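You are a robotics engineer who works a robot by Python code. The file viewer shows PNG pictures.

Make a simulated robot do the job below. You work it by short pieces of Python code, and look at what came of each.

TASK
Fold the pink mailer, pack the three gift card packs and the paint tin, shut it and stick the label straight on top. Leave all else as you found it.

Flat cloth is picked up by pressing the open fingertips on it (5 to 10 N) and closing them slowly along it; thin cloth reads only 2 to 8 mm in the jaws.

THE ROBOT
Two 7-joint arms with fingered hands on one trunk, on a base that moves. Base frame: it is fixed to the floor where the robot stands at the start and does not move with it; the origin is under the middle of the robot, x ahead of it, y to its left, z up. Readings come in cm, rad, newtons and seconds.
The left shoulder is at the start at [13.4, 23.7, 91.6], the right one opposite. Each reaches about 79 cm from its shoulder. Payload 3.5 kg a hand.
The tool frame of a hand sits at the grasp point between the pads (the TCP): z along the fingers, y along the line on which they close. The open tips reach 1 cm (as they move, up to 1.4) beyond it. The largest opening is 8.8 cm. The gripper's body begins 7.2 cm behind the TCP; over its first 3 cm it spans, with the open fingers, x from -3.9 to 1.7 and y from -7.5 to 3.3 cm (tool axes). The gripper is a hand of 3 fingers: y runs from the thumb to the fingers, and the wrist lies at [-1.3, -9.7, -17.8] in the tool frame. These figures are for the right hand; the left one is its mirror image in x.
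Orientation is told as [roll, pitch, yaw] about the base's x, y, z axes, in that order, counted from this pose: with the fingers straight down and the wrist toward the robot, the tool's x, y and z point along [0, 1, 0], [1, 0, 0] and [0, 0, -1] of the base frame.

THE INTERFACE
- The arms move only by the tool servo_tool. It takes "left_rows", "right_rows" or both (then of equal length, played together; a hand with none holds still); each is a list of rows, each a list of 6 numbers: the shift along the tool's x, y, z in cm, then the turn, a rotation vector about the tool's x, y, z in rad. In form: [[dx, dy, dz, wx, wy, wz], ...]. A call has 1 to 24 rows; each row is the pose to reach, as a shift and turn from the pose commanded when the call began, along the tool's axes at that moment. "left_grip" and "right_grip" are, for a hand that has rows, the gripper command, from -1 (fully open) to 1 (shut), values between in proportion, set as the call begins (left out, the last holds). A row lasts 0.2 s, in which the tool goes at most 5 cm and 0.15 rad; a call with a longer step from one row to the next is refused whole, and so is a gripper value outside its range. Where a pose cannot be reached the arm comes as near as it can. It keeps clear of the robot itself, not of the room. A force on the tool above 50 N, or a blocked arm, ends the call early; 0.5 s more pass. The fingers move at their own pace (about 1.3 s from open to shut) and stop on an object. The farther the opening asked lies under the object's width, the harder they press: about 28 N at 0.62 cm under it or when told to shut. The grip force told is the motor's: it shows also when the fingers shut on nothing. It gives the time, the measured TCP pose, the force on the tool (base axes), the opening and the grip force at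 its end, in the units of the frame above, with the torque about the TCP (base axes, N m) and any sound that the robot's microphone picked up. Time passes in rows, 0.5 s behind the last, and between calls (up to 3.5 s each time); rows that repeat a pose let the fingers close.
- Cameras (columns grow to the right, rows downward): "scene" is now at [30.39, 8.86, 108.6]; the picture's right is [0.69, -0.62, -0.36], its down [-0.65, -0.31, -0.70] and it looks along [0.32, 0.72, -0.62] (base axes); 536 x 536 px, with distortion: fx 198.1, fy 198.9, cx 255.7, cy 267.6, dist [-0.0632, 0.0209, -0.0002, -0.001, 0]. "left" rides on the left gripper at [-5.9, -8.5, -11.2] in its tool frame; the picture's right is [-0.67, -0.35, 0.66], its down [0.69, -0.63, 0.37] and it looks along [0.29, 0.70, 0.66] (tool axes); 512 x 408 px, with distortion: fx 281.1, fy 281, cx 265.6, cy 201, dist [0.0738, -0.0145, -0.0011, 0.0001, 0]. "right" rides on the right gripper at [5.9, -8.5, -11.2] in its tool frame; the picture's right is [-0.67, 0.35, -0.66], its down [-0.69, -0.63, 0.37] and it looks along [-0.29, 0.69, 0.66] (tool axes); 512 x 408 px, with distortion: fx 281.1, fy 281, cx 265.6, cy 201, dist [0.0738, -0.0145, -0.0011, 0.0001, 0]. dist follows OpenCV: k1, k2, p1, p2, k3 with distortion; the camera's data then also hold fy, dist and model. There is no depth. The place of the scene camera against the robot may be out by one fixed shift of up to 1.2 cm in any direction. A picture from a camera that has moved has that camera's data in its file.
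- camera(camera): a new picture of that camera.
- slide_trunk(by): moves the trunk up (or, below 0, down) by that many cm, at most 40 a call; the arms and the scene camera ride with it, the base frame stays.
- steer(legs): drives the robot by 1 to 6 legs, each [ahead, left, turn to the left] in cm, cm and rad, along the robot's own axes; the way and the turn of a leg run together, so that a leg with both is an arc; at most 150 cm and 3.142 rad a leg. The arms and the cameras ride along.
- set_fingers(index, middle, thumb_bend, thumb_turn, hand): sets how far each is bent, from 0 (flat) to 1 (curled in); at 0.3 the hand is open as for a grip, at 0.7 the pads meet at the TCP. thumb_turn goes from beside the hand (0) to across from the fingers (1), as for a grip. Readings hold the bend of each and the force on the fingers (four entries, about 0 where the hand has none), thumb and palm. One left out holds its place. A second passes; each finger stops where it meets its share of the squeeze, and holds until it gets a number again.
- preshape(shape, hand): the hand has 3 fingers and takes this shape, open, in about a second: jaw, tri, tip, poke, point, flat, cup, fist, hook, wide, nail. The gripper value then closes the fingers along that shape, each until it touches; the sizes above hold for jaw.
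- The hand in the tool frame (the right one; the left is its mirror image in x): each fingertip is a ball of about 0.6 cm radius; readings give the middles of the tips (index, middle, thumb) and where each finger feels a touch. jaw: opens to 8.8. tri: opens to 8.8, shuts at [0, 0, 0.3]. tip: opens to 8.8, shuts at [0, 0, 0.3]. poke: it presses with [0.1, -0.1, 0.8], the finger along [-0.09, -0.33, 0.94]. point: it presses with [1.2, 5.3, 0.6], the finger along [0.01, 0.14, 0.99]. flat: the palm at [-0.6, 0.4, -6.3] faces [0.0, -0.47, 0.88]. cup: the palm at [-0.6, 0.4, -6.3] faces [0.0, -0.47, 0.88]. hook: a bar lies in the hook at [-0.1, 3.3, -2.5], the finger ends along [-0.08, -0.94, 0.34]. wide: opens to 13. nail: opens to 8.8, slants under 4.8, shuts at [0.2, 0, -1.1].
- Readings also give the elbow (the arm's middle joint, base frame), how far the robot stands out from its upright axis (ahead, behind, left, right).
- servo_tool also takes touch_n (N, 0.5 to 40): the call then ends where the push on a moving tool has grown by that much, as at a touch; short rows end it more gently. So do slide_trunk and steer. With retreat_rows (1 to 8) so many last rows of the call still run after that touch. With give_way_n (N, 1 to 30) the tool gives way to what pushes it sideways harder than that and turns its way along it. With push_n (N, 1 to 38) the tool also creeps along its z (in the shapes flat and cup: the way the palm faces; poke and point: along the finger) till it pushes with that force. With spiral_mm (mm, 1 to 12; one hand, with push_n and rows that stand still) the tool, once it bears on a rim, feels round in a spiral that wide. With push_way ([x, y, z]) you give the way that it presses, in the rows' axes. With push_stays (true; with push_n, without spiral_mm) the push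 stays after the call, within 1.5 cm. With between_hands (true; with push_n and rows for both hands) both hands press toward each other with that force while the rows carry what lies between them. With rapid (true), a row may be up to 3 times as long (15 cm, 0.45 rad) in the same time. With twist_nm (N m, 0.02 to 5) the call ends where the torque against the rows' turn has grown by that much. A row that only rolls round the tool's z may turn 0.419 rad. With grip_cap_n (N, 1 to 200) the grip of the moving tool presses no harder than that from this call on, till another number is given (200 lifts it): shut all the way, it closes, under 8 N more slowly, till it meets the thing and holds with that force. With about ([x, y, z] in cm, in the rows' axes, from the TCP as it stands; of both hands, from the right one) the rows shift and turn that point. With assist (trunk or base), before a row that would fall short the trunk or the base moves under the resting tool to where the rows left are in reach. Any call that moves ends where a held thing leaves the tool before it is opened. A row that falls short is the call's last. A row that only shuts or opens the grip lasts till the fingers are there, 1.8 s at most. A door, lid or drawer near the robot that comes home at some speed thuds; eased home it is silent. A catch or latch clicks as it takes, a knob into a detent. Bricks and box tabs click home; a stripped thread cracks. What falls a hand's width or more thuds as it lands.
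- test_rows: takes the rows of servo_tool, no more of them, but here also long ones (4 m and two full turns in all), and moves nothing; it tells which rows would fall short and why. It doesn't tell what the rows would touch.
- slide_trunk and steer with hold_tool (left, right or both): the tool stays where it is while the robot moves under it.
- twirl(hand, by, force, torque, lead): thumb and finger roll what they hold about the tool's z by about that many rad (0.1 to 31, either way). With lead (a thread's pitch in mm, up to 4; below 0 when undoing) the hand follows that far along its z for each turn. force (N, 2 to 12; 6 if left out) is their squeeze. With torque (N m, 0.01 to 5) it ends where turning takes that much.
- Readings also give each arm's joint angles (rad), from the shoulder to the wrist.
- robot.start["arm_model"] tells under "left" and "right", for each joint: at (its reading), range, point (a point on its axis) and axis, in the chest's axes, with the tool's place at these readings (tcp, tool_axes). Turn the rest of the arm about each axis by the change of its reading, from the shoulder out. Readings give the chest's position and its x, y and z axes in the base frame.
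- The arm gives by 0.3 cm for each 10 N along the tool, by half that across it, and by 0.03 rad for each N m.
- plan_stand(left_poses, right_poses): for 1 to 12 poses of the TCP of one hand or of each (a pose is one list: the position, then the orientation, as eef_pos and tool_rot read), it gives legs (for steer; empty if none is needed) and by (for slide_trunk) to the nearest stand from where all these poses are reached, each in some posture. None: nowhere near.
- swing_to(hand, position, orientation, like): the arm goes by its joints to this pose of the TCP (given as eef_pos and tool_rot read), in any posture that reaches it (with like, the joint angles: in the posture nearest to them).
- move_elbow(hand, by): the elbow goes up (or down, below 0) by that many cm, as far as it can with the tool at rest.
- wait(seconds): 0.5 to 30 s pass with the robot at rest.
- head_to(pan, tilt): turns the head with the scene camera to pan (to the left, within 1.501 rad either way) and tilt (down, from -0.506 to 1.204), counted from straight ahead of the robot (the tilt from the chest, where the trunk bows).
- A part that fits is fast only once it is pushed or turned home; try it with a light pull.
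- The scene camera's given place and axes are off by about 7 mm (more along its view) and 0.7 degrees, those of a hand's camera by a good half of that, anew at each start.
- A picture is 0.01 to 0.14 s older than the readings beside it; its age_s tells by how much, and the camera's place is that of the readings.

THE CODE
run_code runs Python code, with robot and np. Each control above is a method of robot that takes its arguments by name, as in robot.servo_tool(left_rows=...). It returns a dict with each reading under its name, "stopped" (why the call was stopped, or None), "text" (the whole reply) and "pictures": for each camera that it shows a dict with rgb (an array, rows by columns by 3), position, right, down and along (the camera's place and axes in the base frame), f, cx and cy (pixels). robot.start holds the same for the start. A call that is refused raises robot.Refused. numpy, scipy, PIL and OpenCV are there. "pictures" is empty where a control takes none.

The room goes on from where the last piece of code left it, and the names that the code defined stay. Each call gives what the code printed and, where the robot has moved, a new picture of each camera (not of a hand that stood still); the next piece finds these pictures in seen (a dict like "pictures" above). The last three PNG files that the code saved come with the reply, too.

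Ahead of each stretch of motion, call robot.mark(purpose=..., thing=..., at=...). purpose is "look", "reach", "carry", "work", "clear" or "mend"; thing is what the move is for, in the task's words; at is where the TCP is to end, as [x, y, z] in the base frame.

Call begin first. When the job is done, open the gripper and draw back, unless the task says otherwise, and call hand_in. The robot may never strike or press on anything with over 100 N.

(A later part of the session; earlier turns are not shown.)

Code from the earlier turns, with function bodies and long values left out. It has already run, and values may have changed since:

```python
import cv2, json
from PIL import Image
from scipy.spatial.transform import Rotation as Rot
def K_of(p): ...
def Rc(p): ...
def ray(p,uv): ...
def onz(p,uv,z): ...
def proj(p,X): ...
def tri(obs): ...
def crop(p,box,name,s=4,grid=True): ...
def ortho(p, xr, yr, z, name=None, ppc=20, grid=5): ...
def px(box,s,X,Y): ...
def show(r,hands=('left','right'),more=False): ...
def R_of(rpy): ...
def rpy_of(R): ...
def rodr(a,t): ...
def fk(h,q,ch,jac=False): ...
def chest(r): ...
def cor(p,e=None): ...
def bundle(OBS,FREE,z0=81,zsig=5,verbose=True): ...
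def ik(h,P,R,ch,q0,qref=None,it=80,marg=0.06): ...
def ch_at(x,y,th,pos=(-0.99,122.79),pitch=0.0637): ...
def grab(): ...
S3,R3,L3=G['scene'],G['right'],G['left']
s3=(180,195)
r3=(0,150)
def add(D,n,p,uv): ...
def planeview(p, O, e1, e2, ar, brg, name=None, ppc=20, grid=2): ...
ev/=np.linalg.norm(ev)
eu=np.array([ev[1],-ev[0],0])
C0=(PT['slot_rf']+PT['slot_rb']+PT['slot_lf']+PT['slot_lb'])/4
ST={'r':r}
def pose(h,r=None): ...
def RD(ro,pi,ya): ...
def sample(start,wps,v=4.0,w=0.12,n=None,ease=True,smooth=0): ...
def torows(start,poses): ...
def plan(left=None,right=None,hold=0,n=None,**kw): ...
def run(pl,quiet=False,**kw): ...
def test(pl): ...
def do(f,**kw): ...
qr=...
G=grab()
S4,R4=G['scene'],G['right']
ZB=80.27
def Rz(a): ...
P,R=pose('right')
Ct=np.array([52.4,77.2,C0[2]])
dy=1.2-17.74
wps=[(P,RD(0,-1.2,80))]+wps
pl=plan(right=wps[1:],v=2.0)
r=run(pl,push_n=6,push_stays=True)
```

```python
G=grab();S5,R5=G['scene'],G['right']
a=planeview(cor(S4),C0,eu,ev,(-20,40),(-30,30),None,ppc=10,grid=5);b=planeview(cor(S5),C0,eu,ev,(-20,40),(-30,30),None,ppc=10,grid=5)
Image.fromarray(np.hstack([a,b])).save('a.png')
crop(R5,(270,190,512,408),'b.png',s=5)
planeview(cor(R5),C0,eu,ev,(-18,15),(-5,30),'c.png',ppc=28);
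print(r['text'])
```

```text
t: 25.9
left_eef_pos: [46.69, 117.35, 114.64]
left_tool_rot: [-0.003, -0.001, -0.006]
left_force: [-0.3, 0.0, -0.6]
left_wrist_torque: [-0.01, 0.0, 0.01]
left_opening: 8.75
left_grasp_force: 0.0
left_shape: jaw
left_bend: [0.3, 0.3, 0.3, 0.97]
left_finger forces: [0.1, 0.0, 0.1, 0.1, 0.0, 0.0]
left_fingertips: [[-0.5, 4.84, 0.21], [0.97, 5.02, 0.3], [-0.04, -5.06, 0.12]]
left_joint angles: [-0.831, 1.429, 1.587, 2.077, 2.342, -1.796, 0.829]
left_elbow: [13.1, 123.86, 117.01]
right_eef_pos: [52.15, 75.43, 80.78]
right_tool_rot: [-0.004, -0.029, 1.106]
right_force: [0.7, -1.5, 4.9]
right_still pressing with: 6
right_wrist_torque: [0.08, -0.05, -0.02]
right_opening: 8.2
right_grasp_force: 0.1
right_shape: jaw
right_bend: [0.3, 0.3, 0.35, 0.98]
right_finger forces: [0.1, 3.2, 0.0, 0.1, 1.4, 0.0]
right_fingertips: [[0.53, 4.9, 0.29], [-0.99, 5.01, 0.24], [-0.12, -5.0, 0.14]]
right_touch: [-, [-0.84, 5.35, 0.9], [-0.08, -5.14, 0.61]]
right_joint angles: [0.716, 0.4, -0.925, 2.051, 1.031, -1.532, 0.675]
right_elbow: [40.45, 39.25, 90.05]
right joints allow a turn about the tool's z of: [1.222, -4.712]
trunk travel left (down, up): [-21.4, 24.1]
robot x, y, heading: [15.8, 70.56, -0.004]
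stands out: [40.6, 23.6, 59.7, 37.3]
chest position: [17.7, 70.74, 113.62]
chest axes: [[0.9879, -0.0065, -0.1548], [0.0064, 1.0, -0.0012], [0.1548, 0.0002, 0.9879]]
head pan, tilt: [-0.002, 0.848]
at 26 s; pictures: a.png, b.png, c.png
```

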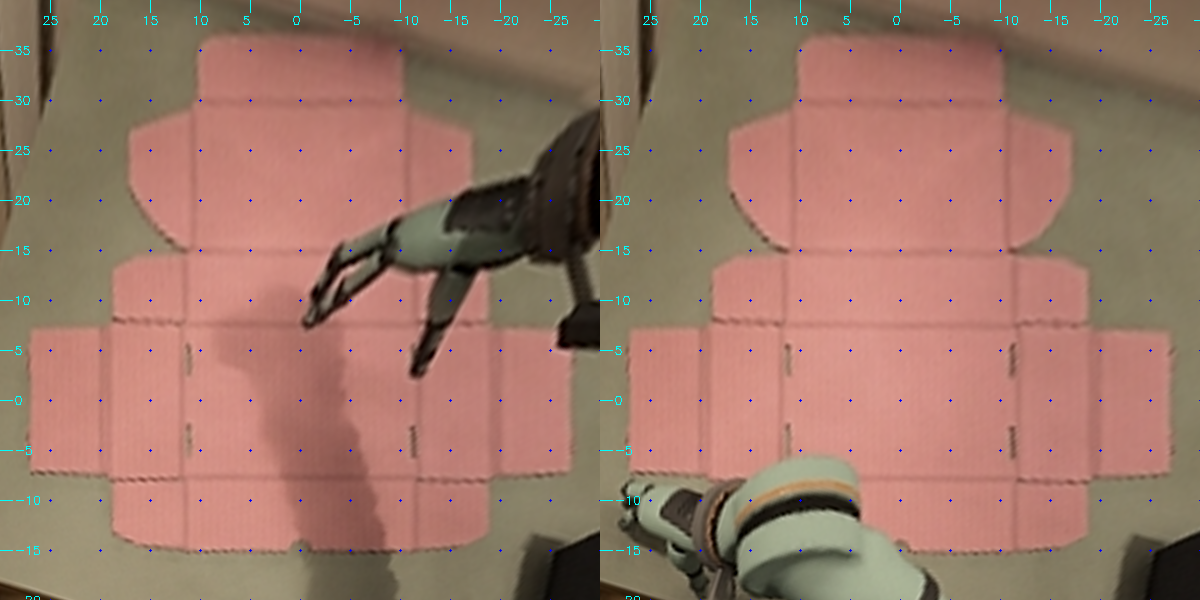

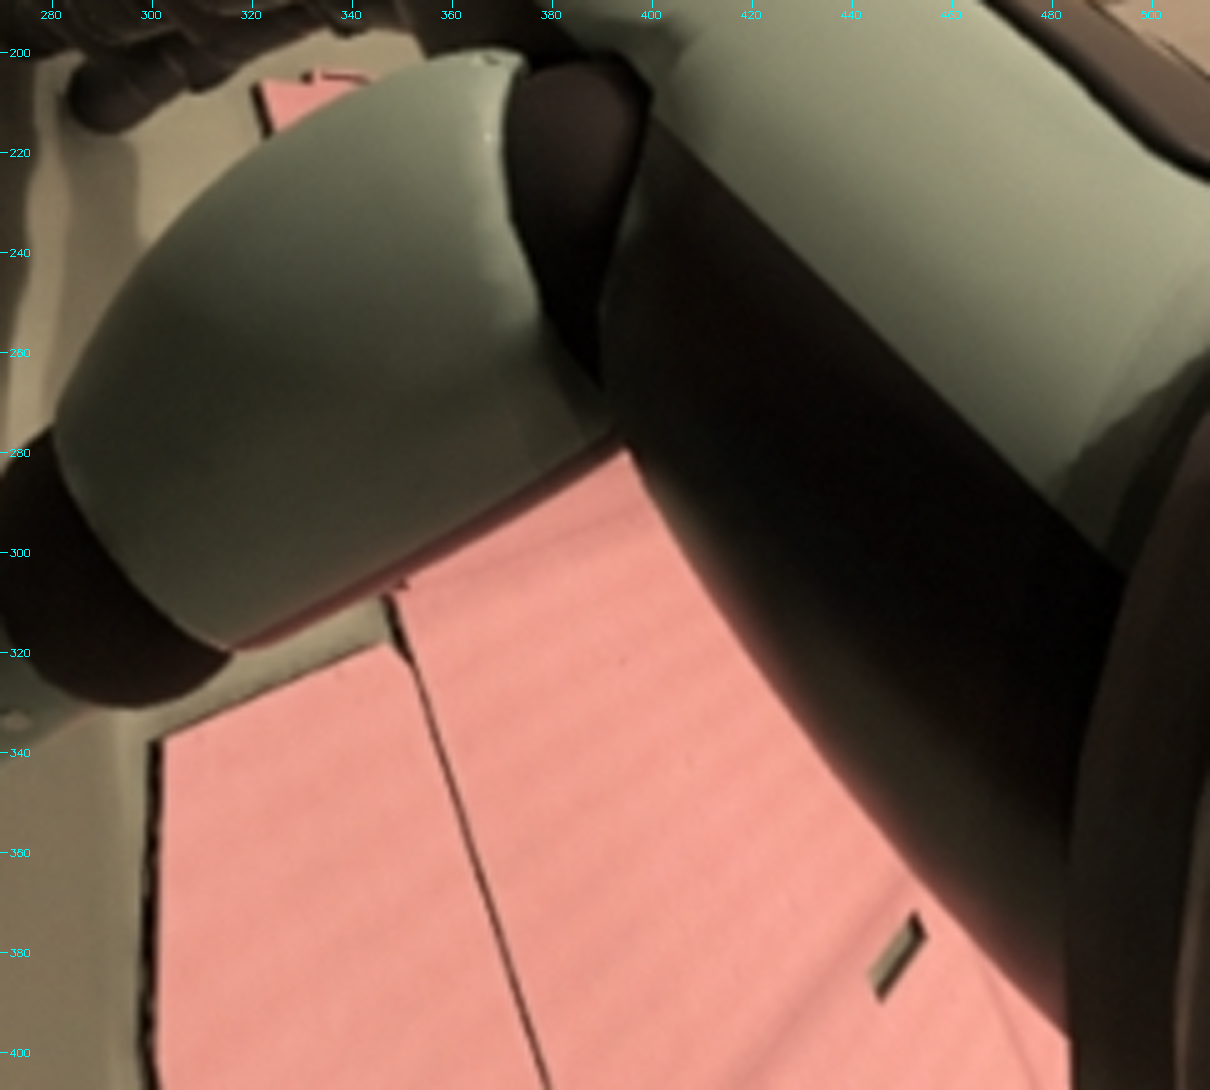

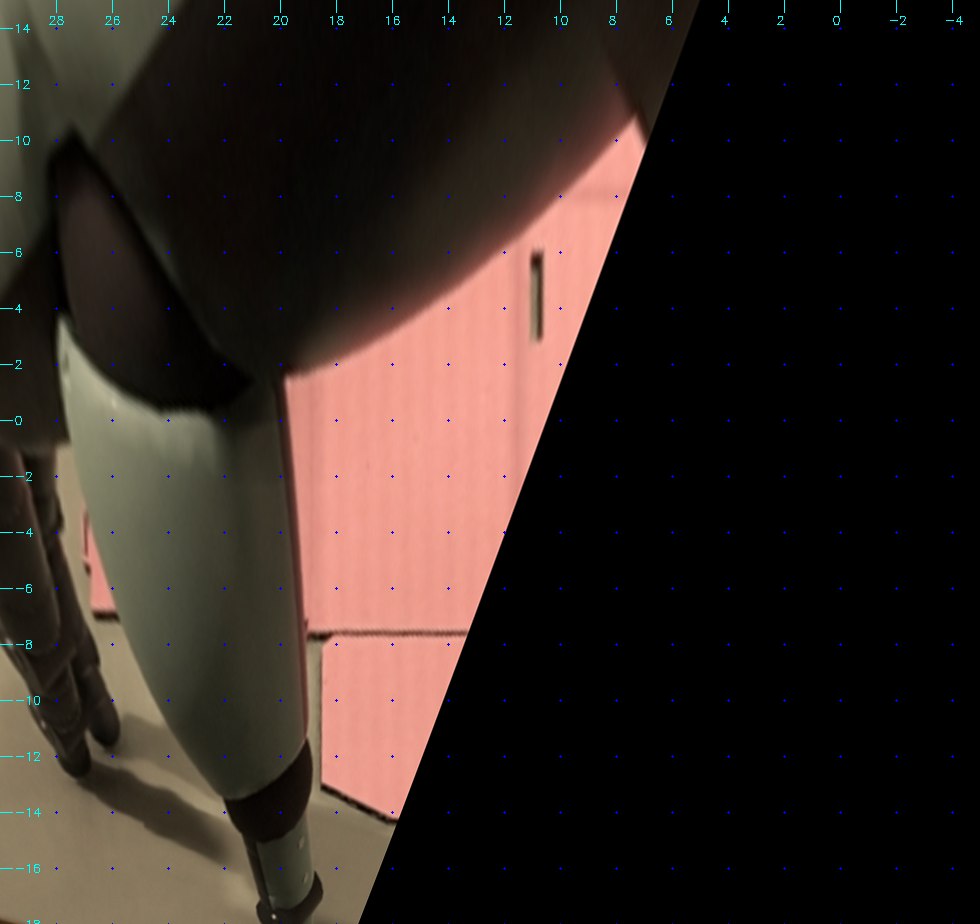

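```python
robot.mark(purpose='mend',thing='pink mailer',at=[74.3,56.6,83])
P,R=pose('right')
r=run(plan(right=[(P+[0.5,-0.5,2.5],R),((60,68,85),RD(0,0,72)),((72,58.5,85),RD(0,0,86)),((74.3,56.6,83.5),RD(0,0,88))],smooth=1),quiet=True)
r=do('preshape',shape='wide',hand='right');show(r,('right',),True)
```

```text
t 29.2 stopped None
right pos [74.44, 56.83, 83.18] rot [0.008, 0.004, 1.54] F [0.2, 0.3, 0.3] open 12.91 gf 0.0 ff [0.0, 0.0, 0.0, 0.0, 0.0, 0.0]
   q [1.077, 0.572, -0.604, 1.054, 1.99, -1.642, -0.639] elbow [48.45, 36.83, 100.3] tips [[0.54, 6.9, -1.09], [-0.9, 6.91, -0.95], [0.03, -7.03, -1.22]] T [-0.01, 0.03, 0.02]
at 29 s; pictures: scene, right
```

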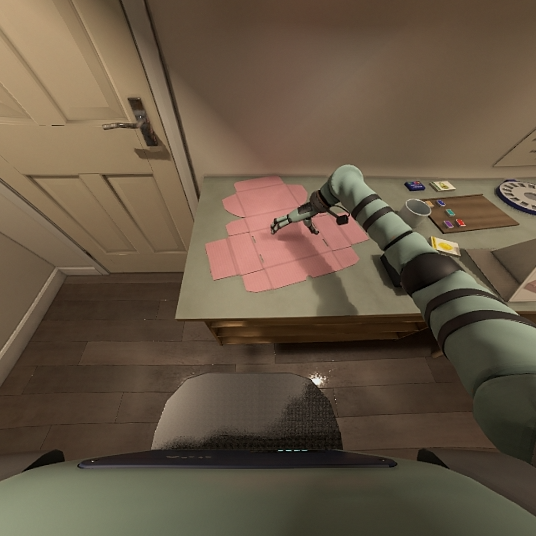

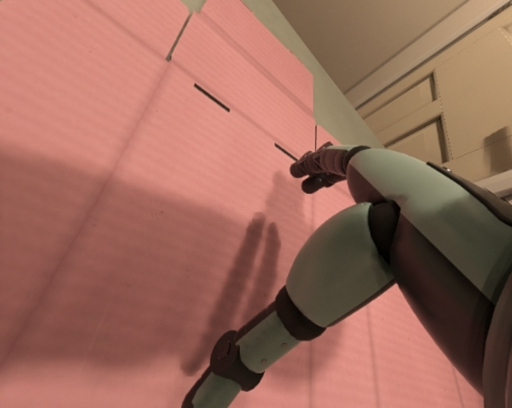

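```python
def touch(r,h): 
    print('   touch',r.get(h+'_touch'),'bend',r[h+'_bend'])
Rh=RD(0,-1.0,88)
pl={'right':[(np.array([74.3,56.6,z]),Rh) for z in (81.8,80.8,80.4,80.1,79.8,79.5,79.2)]}
r=run(pl,touch_n=4);touch(r,'right')
Ph,_=pose('right')
def dragpose(s):
    Q=Rz(dy*s);return (C0+(Ct-C0)*s+Q@(Ph-C0),Q@Rh)
robot.mark(purpose='work',thing='pink mailer',at=[float(x) for x in dragpose(1)[0]])
pl={'right':[dragpose(s) for s in (0,0,0,0.02,0.05,0.08,0.11)]}
r=run(pl,push_n=6,push_stays=True);touch(r,'right')
```

```text
t 32.0 stopped stopped in row 7 (right hand): the force on the tool changed by as much as was asked; the commanded pose now lies on the row's line, as far along as the tool got
right pos [74.15, 56.33, 79.72] rot [-0.005, -0.013, 1.537] F [-0.2, -0.3, 2.7] open 12.92 gf 0.0 ff [0.0, 1.0, 0.0, 0.0, 2.1, 0.0]
   q [1.023, 0.541, -0.586, 1.004, 1.946, -1.581, -0.747] elbow [47.68, 37.48, 98.55] tips [[0.52, 7.04, -1.15], [-0.95, 7.27, -1.04], [-0.03, -7.16, -1.34]] T [-0.08, 0.01, -0.07]
  | right joints allow a turn about the tool's z of: [3.316, -0.524] | stopped in row 7 (right hand): the force on the tool changed by as much as was asked; the commanded pose now lies on the row's line, as far along as the tool got
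   miss right [-0.15 -0.27  0.52] 0.4
   touch [None, [-0.65, 7.39, -0.58], [0.02, -7.08, -0.85]] bend [0.12, 0.15, 0.0, 1.0]
t 33.9 stopped None
right pos [71.91, 58.36, 79.61] rot [0.004, -0.022, 1.502] F [1.4, -1.1, 5.1] open 12.92 gf 0.0 ff [0.0, 3.0, 0.0, 0.0, 2.2, 0.0]
   q [0.956, 0.564, -0.607, 1.185, 1.892, -1.522, -0.616] elbow [46.34, 35.74, 97.63] tips [[0.52, 7.04, -1.15], [-0.95, 7.1, -1.12], [0.12, -7.09, -1.4]] T [0.08, 0.03, 0.01]
  | right joints allow a turn about the tool's z of: [3.316, -0.873]
   miss right [ 0.178 -0.12  -0.11 ] 0.4
   touch [None, [-0.89, 7.54, -0.56], [0.06, -7.16, -0.89]] bend [0.12, 0.15, 0.0, 1.0]
at 34 s; pictures: scene, right
```

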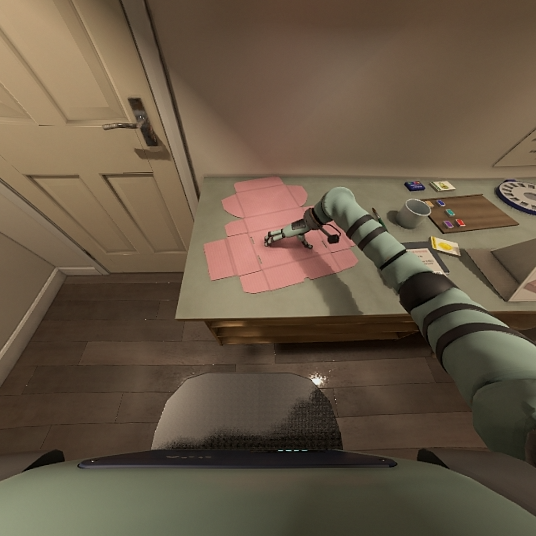

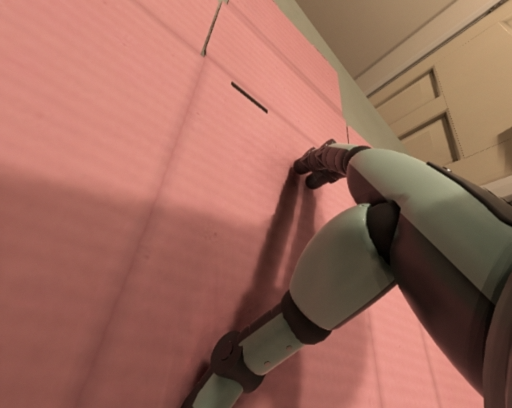

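```python
TH=0.17
def mirror(poly): return [(u,-v) for u,v in poly]
PAN={} # name:(parent, hinge point(u,v), axis(u,v), outline)
PAN['base']=(None,None,None,[(-7.65,-11.85),(7.62,-11.85),(7.62,11.85),(-7.65,11.85)])
PAN['front']=('base',(-7.65,0),(0,1),[(-7.65,11.5),(-14.95,11.5),(-14.95,1.1),(-14.2,0.8),(-13.9,0),(-14.2,-0.8),(-14.95,-1.1),(-14.95,-11.5),(-7.65,-11.5)])
PAN['back']=('base',(7.62,0),(0,-1),[(7.62,11.5),(14.9,11.5),(14.9,-11.5),(7.62,-11.5)])
PAN['lid']=('back',(14.9,0),(0,-1),[(14.9,10.7),(29.8,10.7),(29.8,-10.7),(14.9,-10.7)])
PAN['tuck']=('lid',(29.8,0),(0,-1),[(29.8,10.25),(35.2,10.2),(36.2,9.7),(36.6,8.7),(36.6,-8.7),(36.2,-9.7),(35.2,-10.2),(29.8,-10.25)])
for sd,s in (('L',1),('R',-1)):
    m=(lambda p:p) if s>0 else mirror
    PAN['ef'+sd]=('front',(0,11.5*s),(s,0),m([(-8.0,11.5),(-8.05,18.3),(-8.4,18.75),(-13.2,18.75),(-14.45,16.3),(-14.8,11.5)]))
    PAN['eb'+sd]=('back',(0,11.5*s),(s,0),m([(7.95,11.5),(8.0,18.3),(8.35,18.75),(13.15,18.75),(14.4,16.3),(14.7,11.5)]))
    PAN['out'+sd]=('base',(0,11.85*s),(s,0),m([(-7.82,11.85),(-7.82,19.15),(7.78,19.15),(7.78,11.85)]))
    PAN['str'+sd]=('out'+sd,(0,19.15*s),(s,0),m([(-7.45,19.15),(-7.45,19.85),(7.4,19.85),(7.4,19.15)]))
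    PAN['in'+sd]=('str'+sd,(0,19.85*s),(s,0),m([(-7.45,19.85),(-7.1,26.9),(7.0,26.9),(7.4,19.85)]))
    PAN['dust'+sd]=('lid',(0,10.7*s),(s,0),m([(15.05,10.7),(15.6,12.3),(17,14),(19,15.7),(21.4,17.05),(26.9,17.05),(29.2,10.7)]))
def frames(B):
    T={}
    for n,(par,hp,ax,_) in PAN.items():
        if par is None:
            T[n]=(Rz(B['yaw'])@Rot.from_euler('xy',[B.get('roll',0),B.get('pitch',0)],degrees=True).as_matrix(),np.array([B['x'],B['y'],B.get('z',ZB)]))
        else:
            R,t=T[par];Ri=rodr(np.r_[ax,0.],np.radians(B.get(n,0)));p=np.r_[hp,0.]
            T[n]=(R@Ri,t+R@(p-Ri@p))
    return T
def bp(B,n,u,v,w=0):
    R,t=frames(B)[n];return R@np.array([u,v,w])+t
def polys(B):
    T=frames(B);return {n:np.c_[np.array(PAN[n][3]),np.zeros(len(PAN[n][3]))]@T[n][0].T+T[n][1] for n in PAN}
def slots(B):
    return [np.array([bp(B,'base',su*uu,sv*vv) for uu,vv in ((2.5,10.95),(5.6,10.95),(5.6,11.43),(2.5,11.43))]) for su in(1,-1) for sv in (1,-1)]
def overlay(p,B,name=None,box=None,s=3,extra=(),only=None):
    q=cor(p);H,W=p['rgb'].shape[:2];box=box or (0,0,W,H)
    im=cv2.resize(np.ascontiguousarray(p['rgb'][box[1]:box[3],box[0]:box[2]]),None,fx=s,fy=s,interpolation=cv2.INTER_CUBIC)
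    L=[v for k,v in polys(B).items() if only is None or k in only]+slots(B)+list(extra)
    for pg in L:
        for a,b in zip(pg,np.roll(pg,-1,0)):
            X=a+np.linspace(0,1,12)[:,None]*(b-a);c=(X-q['position'])@Rc(q)
            ok=(c[:,2]>1)&(np.hypot(c[:,0],c[:,1])<1.7*c[:,2])
            if ok.sum()<2: continue
            uv=(proj(q,X[ok])-box[:2]+.5)*s
            cv2.polylines(im,[np.int32(uv*16)],False,(0,255,255),1,cv2.LINE_AA,4)
    if name: Image.fromarray(im).save(name)
    return im
def pinkness(img):
    f=img.astype('f4');return (f[...,0]-f[...,1])/(f.sum(-1)+40)*3
def bbox(p,B,m=25):
    uv=proj(cor(p),np.vstack(list(polys(B).values())));H,W=p['rgb'].shape[:2]
    return (max(0,int(uv[:,0].min()-m)),max(0,int(uv[:,1].min()-m)),min(W,int(uv[:,0].max()+m)),min(H,int(uv[:,1].max()+m)))
from scipy.optimize import minimize
from scipy.ndimage import map_coordinates, gaussian_filter
def silh(p,B,ss=3):
    q=cor(p);H,W=p['rgb'].shape[:2];m=np.zeros((H*ss,W*ss),np.uint8)
    for n,pg in polys(B).items():
        X=np.vstack([a+np.linspace(0,1,5)[:-1,None]*(b-a) for a,b in zip(pg,np.roll(pg,-1,0))])
        c=(X-q['position'])@Rc(q);ok=(c[:,2]>0.5)&(np.hypot(c[:,0],c[:,1])<2.0*c[:,2])
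        if ok.sum()<3: continue
        cv2.fillPoly(m,[np.int32(((proj(q,X[ok])+.5)*ss-.5)*16)],255,cv2.LINE_8,4)
    return cv2.resize(m,(W,H),interpolation=cv2.INTER_AREA)/255.
def fitmask(ps,B,keys,step=None):
    data=[]
    for p in ps:
        pk=np.clip((pinkness(p['rgb'])-0.2)/0.15,0,1);data.append((p,pk))
    x0=np.array([B.get(k,0) for k in keys],float);sc=np.array([1 if k in 'xyz' else 2 if k=='yaw' else 8 for k in keys],float)
    def cost(x):
        b=dict(B);b.update(zip(keys,x0+x*sc));return sum((np.abs(silh(p,b)-pk)).sum() for p,pk in data)
    s=minimize(cost,np.zeros(len(keys)),method='Nelder-Mead',options=dict(initial_simplex=np.vstack([np.zeros(len(keys)),np.eye(len(keys))]),xatol=0.02,fatol=0.5,maxfev=120*len(keys)))
    b=dict(B);b.update(zip(keys,[round(float(v),2) for v in x0+s.x*sc]));return b
G=grab()
B=dict(x=74.0,y=57.62,yaw=17.74)
print(fitmask([S3],B,['x','y','yaw']))
B=fitmask([G['scene']],B,['x','y','yaw']);print(B)
overlay(G['scene'],B,'a.png',bbox(G['scene'],B),5);overlay(G['right'],B,'b.png',None,2);
```

```text
{'x': 73.93, 'y': 57.63, 'yaw': 17.7}
{'x': 73.2, 'y': 58.22, 'yaw': 16.6}
at 34 s; pictures: a.png, b.png
```

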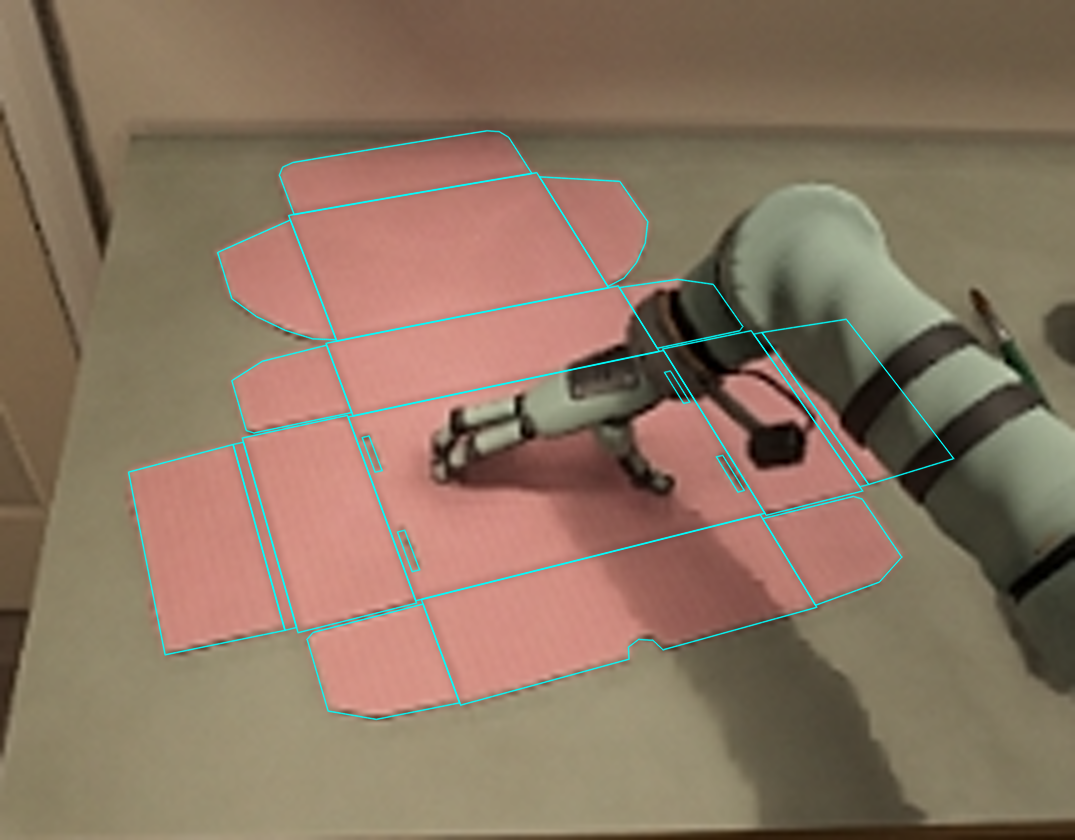

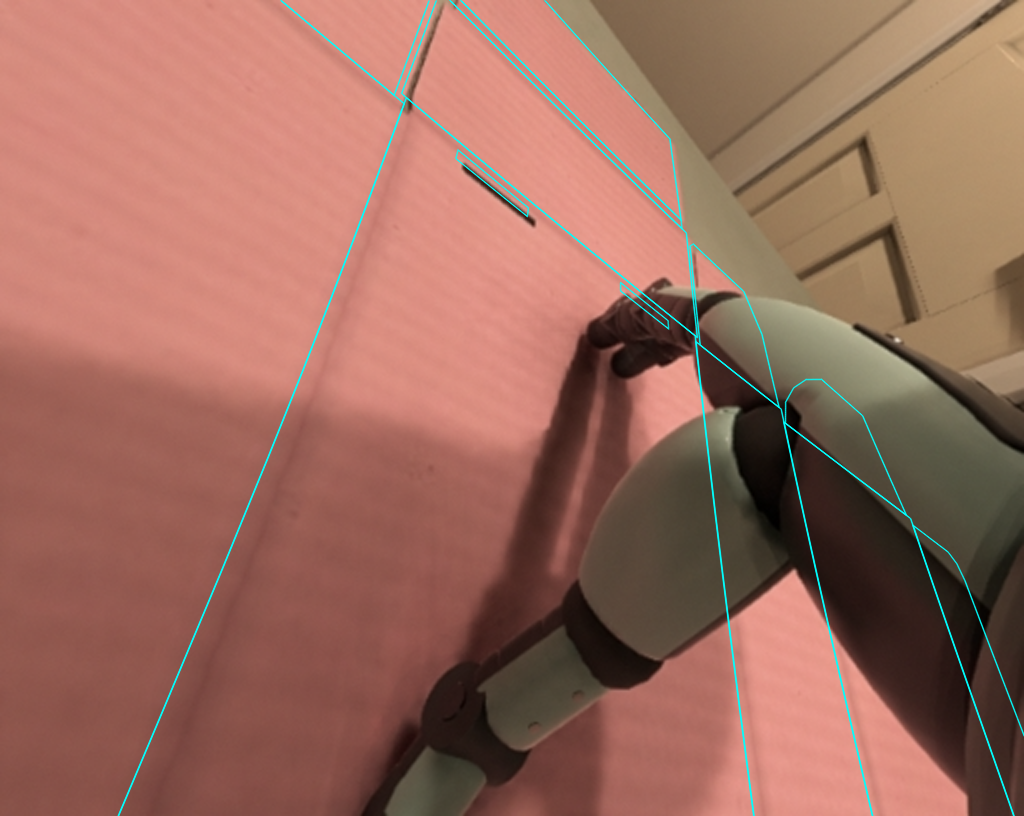

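```python
robot.mark(purpose='mend',thing='pink mailer',at=[71.9,58.4,79.6])
r=do('set_fingers',index=0.0,middle=0.0,hand='right');show(r,('right',),True);touch(r,'right')
```

```text
t 35.0 stopped None
right pos [71.81, 58.34, 79.49] rot [0.003, -0.014, 1.504] F [0.8, 0.1, 3.9] open 13.76 gf 2.1 ff [0.0, 0.0, 0.0, 0.0, 3.4, 0.1]
   q [0.956, 0.564, -0.613, 1.187, 1.887, -1.524, -0.611] elbow [46.34, 35.74, 97.63] tips [[1.06, 8.07, -2.09], [-0.95, 8.8, -1.73], [0.0, -7.1, -1.49]] T [-0.23, 0.01, 0.02]
   touch [None, None, [-0.04, -7.04, -0.87]] bend [0.0, 0.02, 0.0, 1.0]
at 35 s; pictures: scene, right
```

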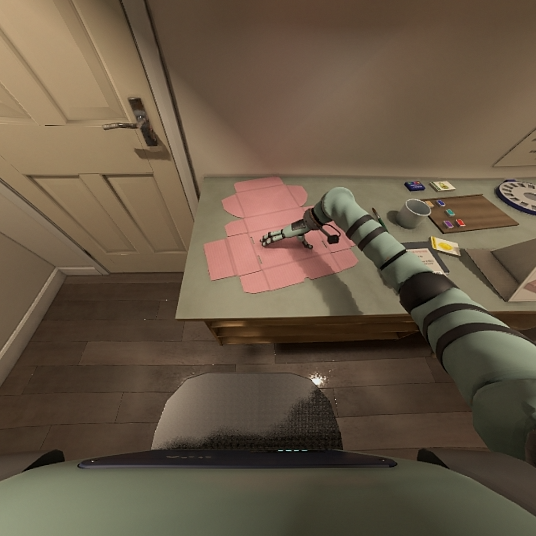

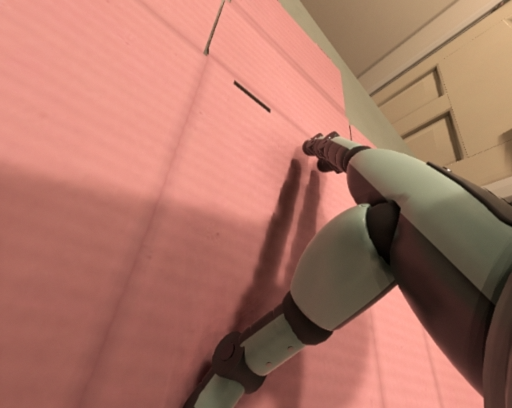

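```python
B=dict(x=73.3,y=58.1,yaw=16.7)
Ph,_=pose('right');Rh=RD(0,1.6,np.degrees(1.504))
Cs=np.array([B['x'],B['y'],C0[2]]);dy=1.2-B['yaw']
def dragpose(s):
    Q=Rz(dy*s);return (Cs+(Ct-Cs)*s+Q@(Ph-Cs),Q@Rh)
robot.mark(purpose='work',thing='pink mailer',at=[float(x) for x in dragpose(1)[0]])
pl={'right':[dragpose(s) for s in (0,0,0,0,0.02,0.05,0.08,0.11,0.14)]}
r=run(pl,push_n=6,push_stays=True);touch(r,'right')
def cam(k):
    p=robot.camera(camera=k)
    p=p['pictures'][k];p['cam']=k;return p
S=cam('scene');print(fitmask([S],B,['x','y','yaw']),Cs+(Ct-Cs)*0.14)
```

```text
t 37.3 stopped None
right pos [68.82, 61.16, 79.21] rot [-0.001, 0.031, 1.468] F [1.3, -2.7, 5.1] open 13.76 gf 3.0 ff [0.0, 0.0, 0.0, 0.0, 5.2, 0.0]
   q [0.913, 0.574, -0.674, 1.375, 1.765, -1.468, -0.424] elbow [45.44, 35.45, 96.23] tips [[1.06, 8.07, -2.09], [-0.7, 8.96, -2.11], [-0.14, -7.05, -1.42]] T [-0.37, 0.07, 0.09]
  | right joints allow a turn about the tool's z of: [2.618, -1.222]
   miss right [-0.074  0.09  -0.28 ] 0.2
   touch [None, None, [-0.03, -7.13, -1.02]] bend [0.0, 0.0, 0.0, 1.0]
{'x': 71.92, 'y': 59.4, 'yaw': 15.2} [70.374 60.774 80.248]
at 37 s; pictures: scene, right
```

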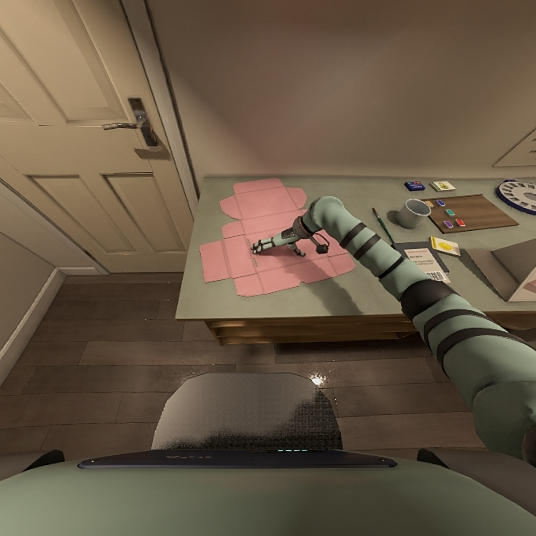

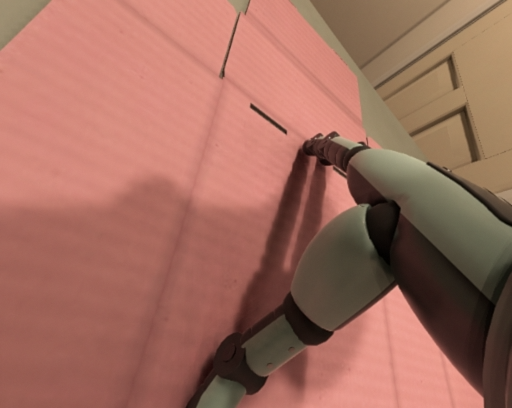

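```python
B=fitmask([S],B,['x','y','yaw'])
Ph,_=pose('right');Rh=RD(0,3.0,np.degrees(1.468))
Cs=np.array([B['x'],B['y'],C0[2]]);dy=1.2-B['yaw']
pl={'right':[dragpose(s) for s in [0,0,0,0]+list(np.linspace(0.015,0.24,10))]}
r=run(pl,push_n=13,push_stays=True);touch(r,'right')
S=cam('scene');B=fitmask([S],B,['x','y','yaw']);print(B,Cs,Cs+(Ct-Cs)*0.24)
```

```text
t 40.8 stopped None
right pos [64.23, 65.58, 79.02] rot [-0.002, 0.043, 1.418] F [0.2, -2.4, 12.9] open 13.86 gf 6.4 ff [0.6, 4.1, 0.0, 0.1, 8.7, 0.0]
   q [0.867, 0.555, -0.75, 1.583, 1.604, -1.417, -0.169] elbow [43.81, 35.86, 95.26] tips [[0.94, 8.15, -2.2], [-1.29, 9.13, -2.08], [-0.32, -7.18, -1.4]] T [-0.11, -0.03, 0.47]
  | right joints allow a turn about the tool's z of: [2.269, -3.84]
   miss right [-0.014 -0.031 -0.19 ] 0.7
   touch [[1.08, 8.18, -1.66], [-1.27, 9.21, -1.72], [-0.29, -7.14, -1.0]] bend [0.0, 0.0, 0.0, 1.0]
{'x': 69.97, 'y': 61.08, 'yaw': 14.11} [71.92  59.4   80.248] [67.235 63.672 80.248]
at 41 s; pictures: scene, right
```

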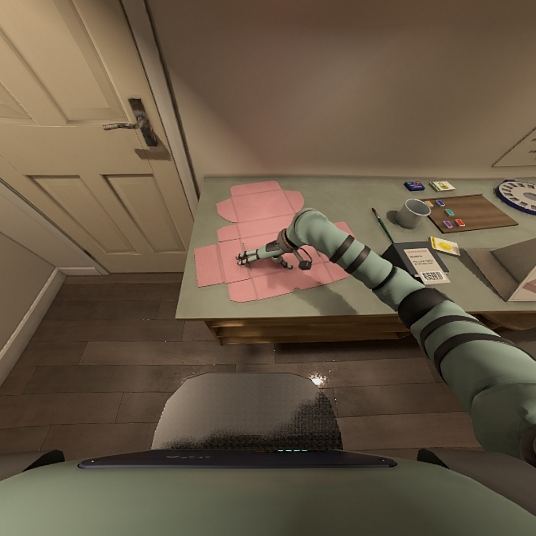

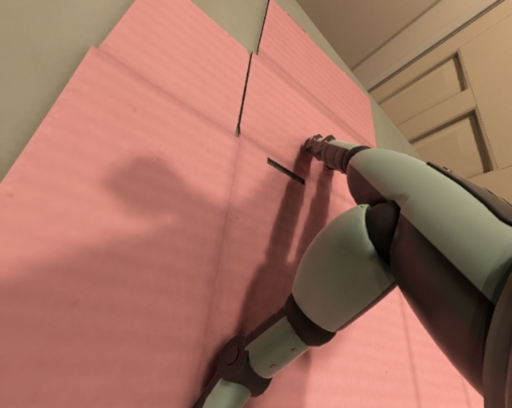

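```python
robot.mark(purpose='mend',thing='pink mailer',at=[81,44,84])
AR=bp(B,'base',8.3,-19.7);AL=bp(B,'base',8.3,21.0);print(AR,AL)
P,R=pose('right')
pl=plan(right=[(P+[0.5,-0.5,3],R),(P+[8,-10,7],RD(0,-8,50)),(AR+[0,0,5],RD(0,-19,20))],left=[((62,100,102),RD(0,-10,-10)),(AL+[0,0,5],RD(0,-19,-20))],smooth=1)
test(pl)
```

```text
[82.822 43.998 80.27 ] [72.9  83.47 80.27]
15 rows: every row is in reach
left fingertips at the last pose, as now bent (base frame): [[77.2, 81.3, 86.8], [77.8, 82.5, 86.8], [68.5, 85.0, 83.7]]
right fingertips at the last pose, as now bent (base frame): [[88.9, 47.0, 89.3], [90.7, 45.1, 89.5], [75.9, 41.1, 83.6]]
at 41 s; pictures: scene
```

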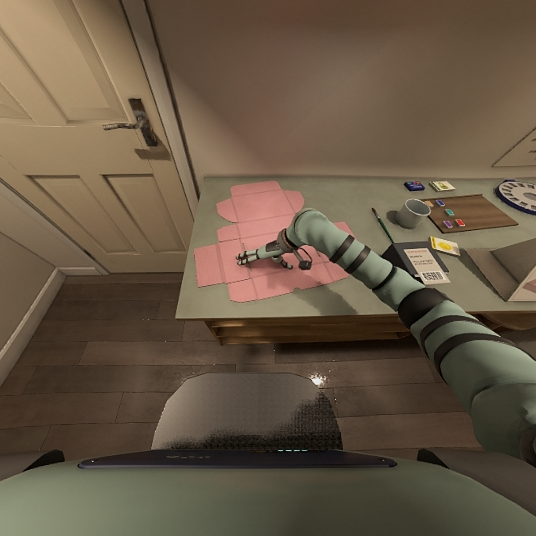

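```python
r=run(pl,quiet=True)
r=do('preshape',shape='poke',hand='right');r=do('preshape',shape='poke',hand='left');show(r,more=True);touch(r,'right');touch(r,'left')
S=cam('scene');crop(S,(170,140,420,320),'a.png',s=5)
```

```text
t 45.7 stopped None
left pos [48.58, 115.28, 113.01] rot [-0.003, -0.015, -0.024] F [-0.1, -0.7, -0.3] open 0.03 gf 0.1 ff [0.0, 0.0, 0.1, 0.1, 0.0, 0.0]
   q [-0.283, 1.41, 1.215, 2.14, 2.347, -2.072, 1.07] elbow [18.99, 124.43, 111.17] tips [[-0.23, 0.44, 0.38], [0.83, -0.32, -3.43], [-1.04, 0.23, -3.18]] T [0.02, -0.03, -0.03]
right pos [65.01, 65.13, 80.91] rot [0.004, 0.028, 1.396] F [-0.1, 5.4, 11.9] open 0.01 gf 0.1 ff [11.6, 0.0, 0.0, 0.1, 0.0, 0.0]
   q [0.895, 0.588, -0.728, 1.614, 1.646, -1.44, -0.12] elbow [45.06, 35.02, 95.7] tips [[0.34, -0.63, -0.03], [-0.79, -0.37, -3.92], [0.48, -0.42, -3.36]] T [-0.02, 0.05, 0.0]
   touch [[0.5, -0.44, 0.7], None, None] bend [0.73, 0.93, 1.0, 1.0]
   touch None bend [0.67, 0.89, 1.0, 0.9]
at 46 s; pictures: scene, right, left, a.png
```

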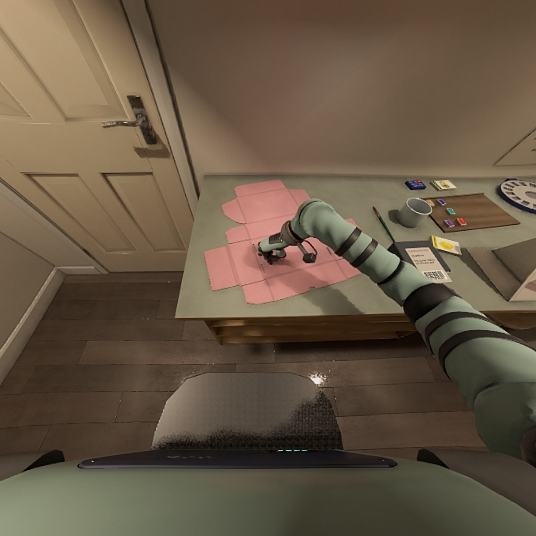

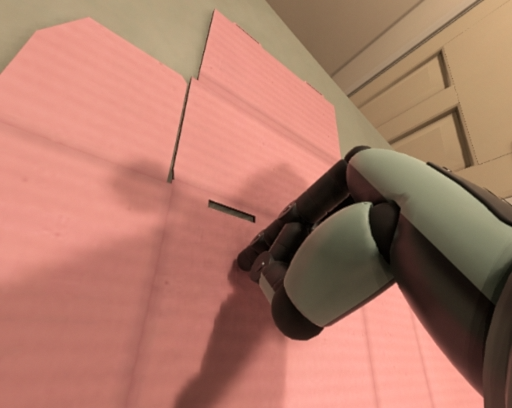

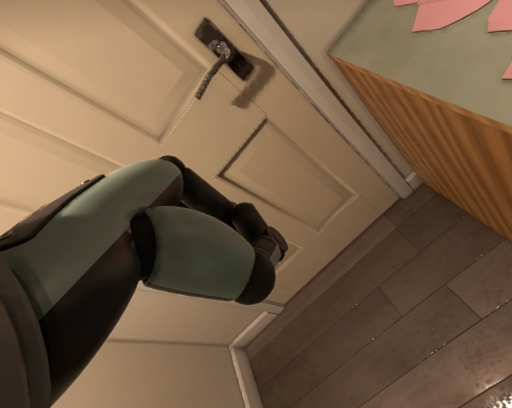

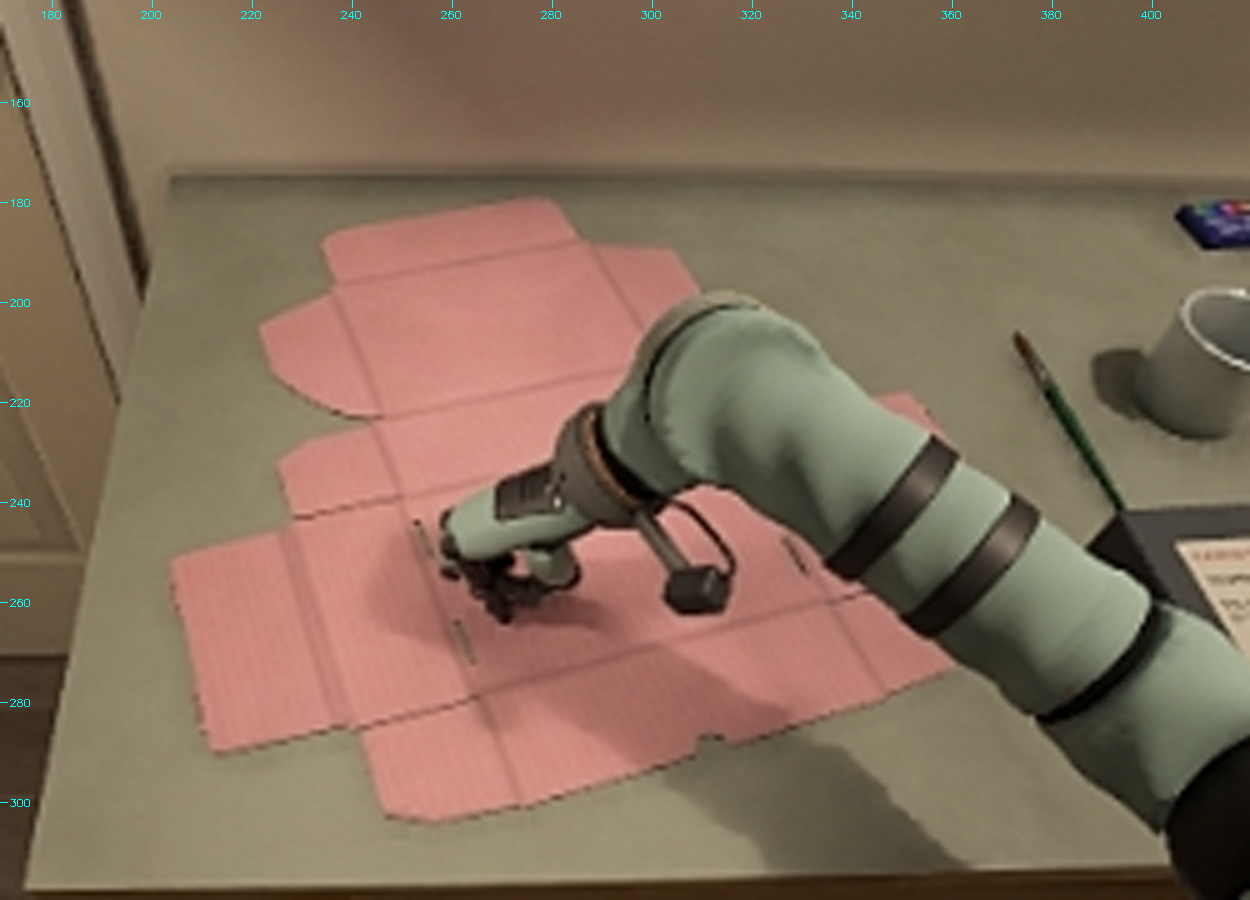

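```python
class Halt(Exception): pass
_run=run
def run(pl,quiet=False,ok=False,**kw):
    r=_run(pl,quiet=quiet,**kw)
    if r['stopped'] and not ok and not ('touch_n' in kw and 'changed by as much' in r['stopped']):
        if quiet: show(r,more=True)
        raise Halt(r['stopped'])
    return r
B=fitmask([S],dict(B,y=58),['x','y','yaw']);print(B)
overlay(S,B,'a.png',bbox(S,B),5)
AR=bp(B,'base',8.3,-19.7);AL=bp(B,'base',8.3,21.0);print(AR,AL)
robot.mark(purpose='mend',thing='pink mailer',at=[float(x) for x in AR+[0,0,2]])
P,R=pose('right')
pl=plan(right=[(P+[0.5,-0.5,3],R),(P+[8,-10,6],RD(0,-8,50)),(AR+[0,0,3],RD(0,-19,20))],left=[((62,98,100),RD(0,-10,-10)),(AL+[0,0,3],RD(0,-19,-20))],smooth=1)
test(pl)
r=run(pl)
```

```text
{'x': 69.82, 'y': 57.61, 'yaw': 17.15}
[83.56  41.233 80.27 ] [71.559 80.124 80.27 ]
14 rows: every row is in reach
left fingertips at the last pose, as now bent (base frame): [[71.9, 79.8, 83.2], [70.5, 81.3, 86.6], [70.3, 79.4, 86.5]]
right fingertips at the last pose, as now bent (base frame): [[82.8, 41.1, 82.7], [82.2, 39.7, 86.5], [81.9, 40.9, 85.9]]
t 49.9 stopped None
left pos [71.49, 80.15, 83.7] rot [0.002, -0.332, -0.348] F [0.0, -1.1, 0.2] open 0.03 gf 0.1 ff [0.1, 0.1, 0.0, 0.0, 0.0, 0.0]
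   q [0.754, 0.724, -0.785, 1.915, 0.571, -1.187, 1.182] elbow [41.39, 110.05, 94.45] tips [[-0.17, -0.16, 0.16], [0.79, -0.33, -4.01], [-0.54, -0.33, -3.4]] T [0.01, -0.01, 0.0]
right pos [83.31, 41.01, 83.04] rot [-0.002, -0.332, 0.346] F [-0.1, 0.2, 0.4] open 0.01 gf 0.1 ff [0.1, 0.0, 0.1, 0.0, 0.1, 0.0]
   q [0.744, 0.724, -0.316, 1.281, 1.169, -0.84, 0.065] elbow [41.08, 29.88, 95.51] tips [[0.19, 0.03, 0.29], [-0.79, -0.37, -3.92], [0.59, -0.32, -3.44]] T [-0.01, 0.01, 0.01]
  | left joints allow a turn about the tool's z of: [0.698, -1.571] | right joints allow a turn about the tool's z of: [2.443, -1.047]
   miss left [-0.069  0.026  0.43 ] 0.1
   miss right [-0.25  -0.223 -0.23 ] 0.2
at 50 s; pictures: scene, right, left, a.png
```

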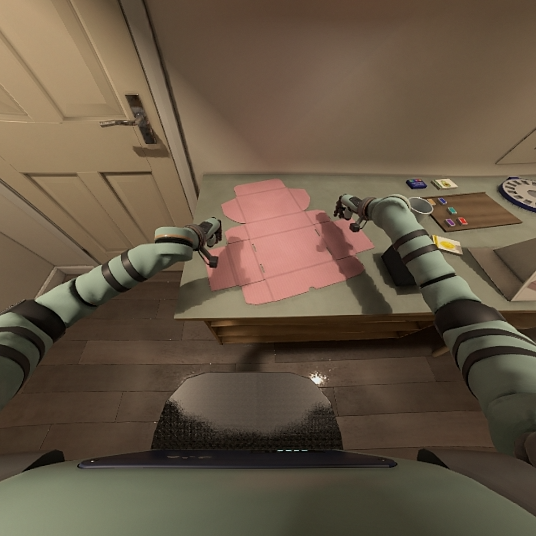

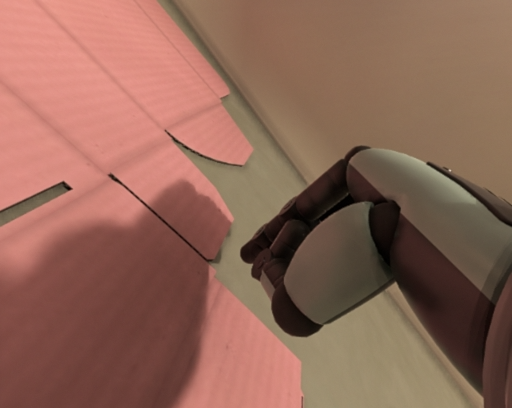

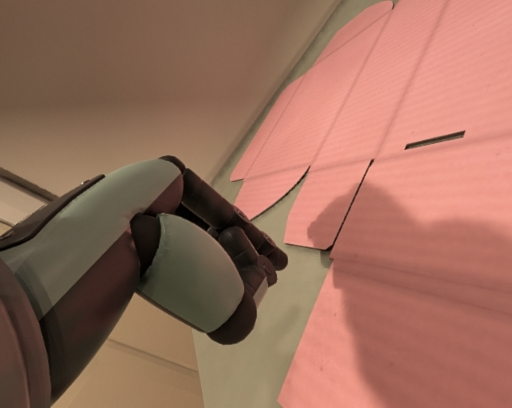

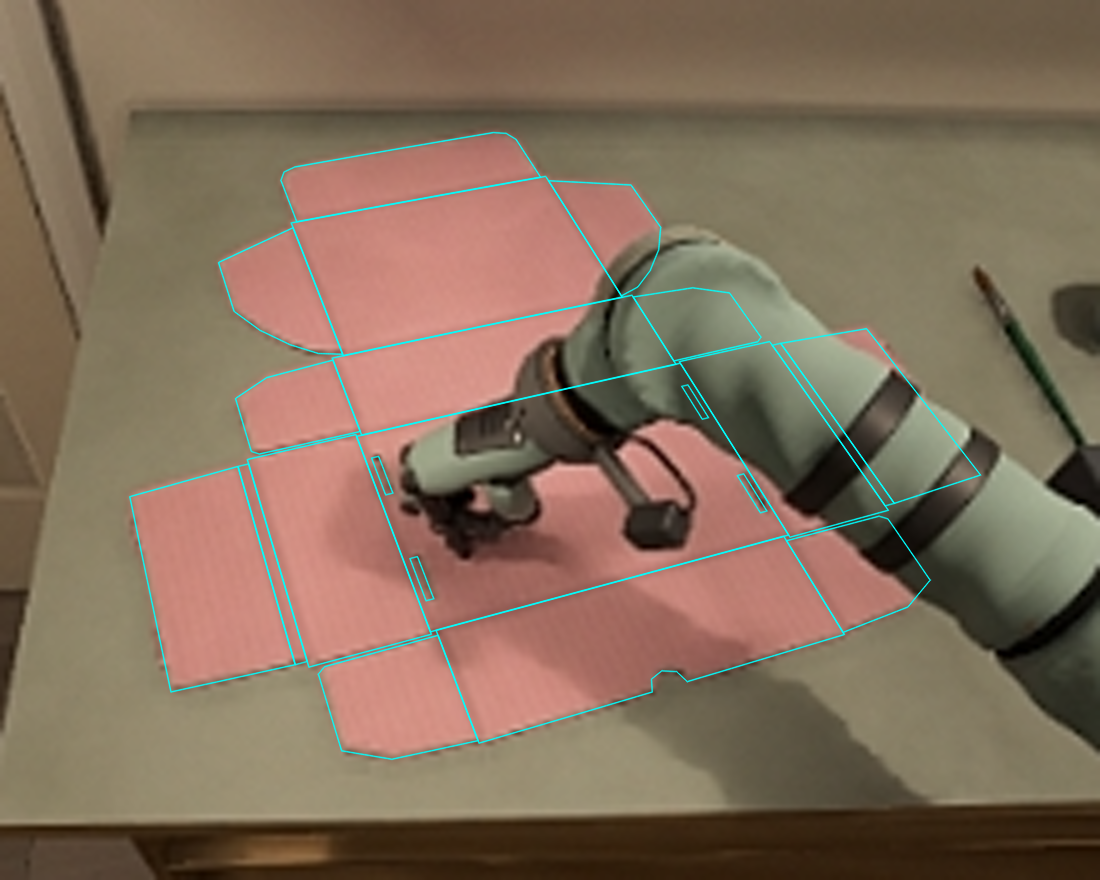

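```python
G=grab();G6=G
B=fitmask([G['scene']],B,['x','y','yaw']);print(B)
def tipw(h,i=0,r=None):
    r=r or ST['r'];P,R=pose(h,r);return P+R@np.array(r[h+'_fingertips'][i])
def ball(c,rad=0.6): 
    t=np.linspace(0,2*np.pi,13)[:-1];return np.c_[c[0]+rad*np.cos(t),c[1]+rad*np.sin(t),np.full(12,c[2])]
ex=lambda h:[ball(tipw(h)),ball(np.r_[tipw(h)[:2],80.1])]
overlay(G['right'],B,'a.png',(0,60,340,408),3,extra=ex('right'));overlay(G['left'],B,'b.png',(200,40,512,408),3,extra=ex('left'));
print(tipw('left'),tipw('right'))
```

```text
{'x': 69.85, 'y': 57.47, 'yaw': 17.34}
[71.339 80.024 83.496] [83.361 41.23  82.775]
at 50 s; pictures: a.png, b.png
```

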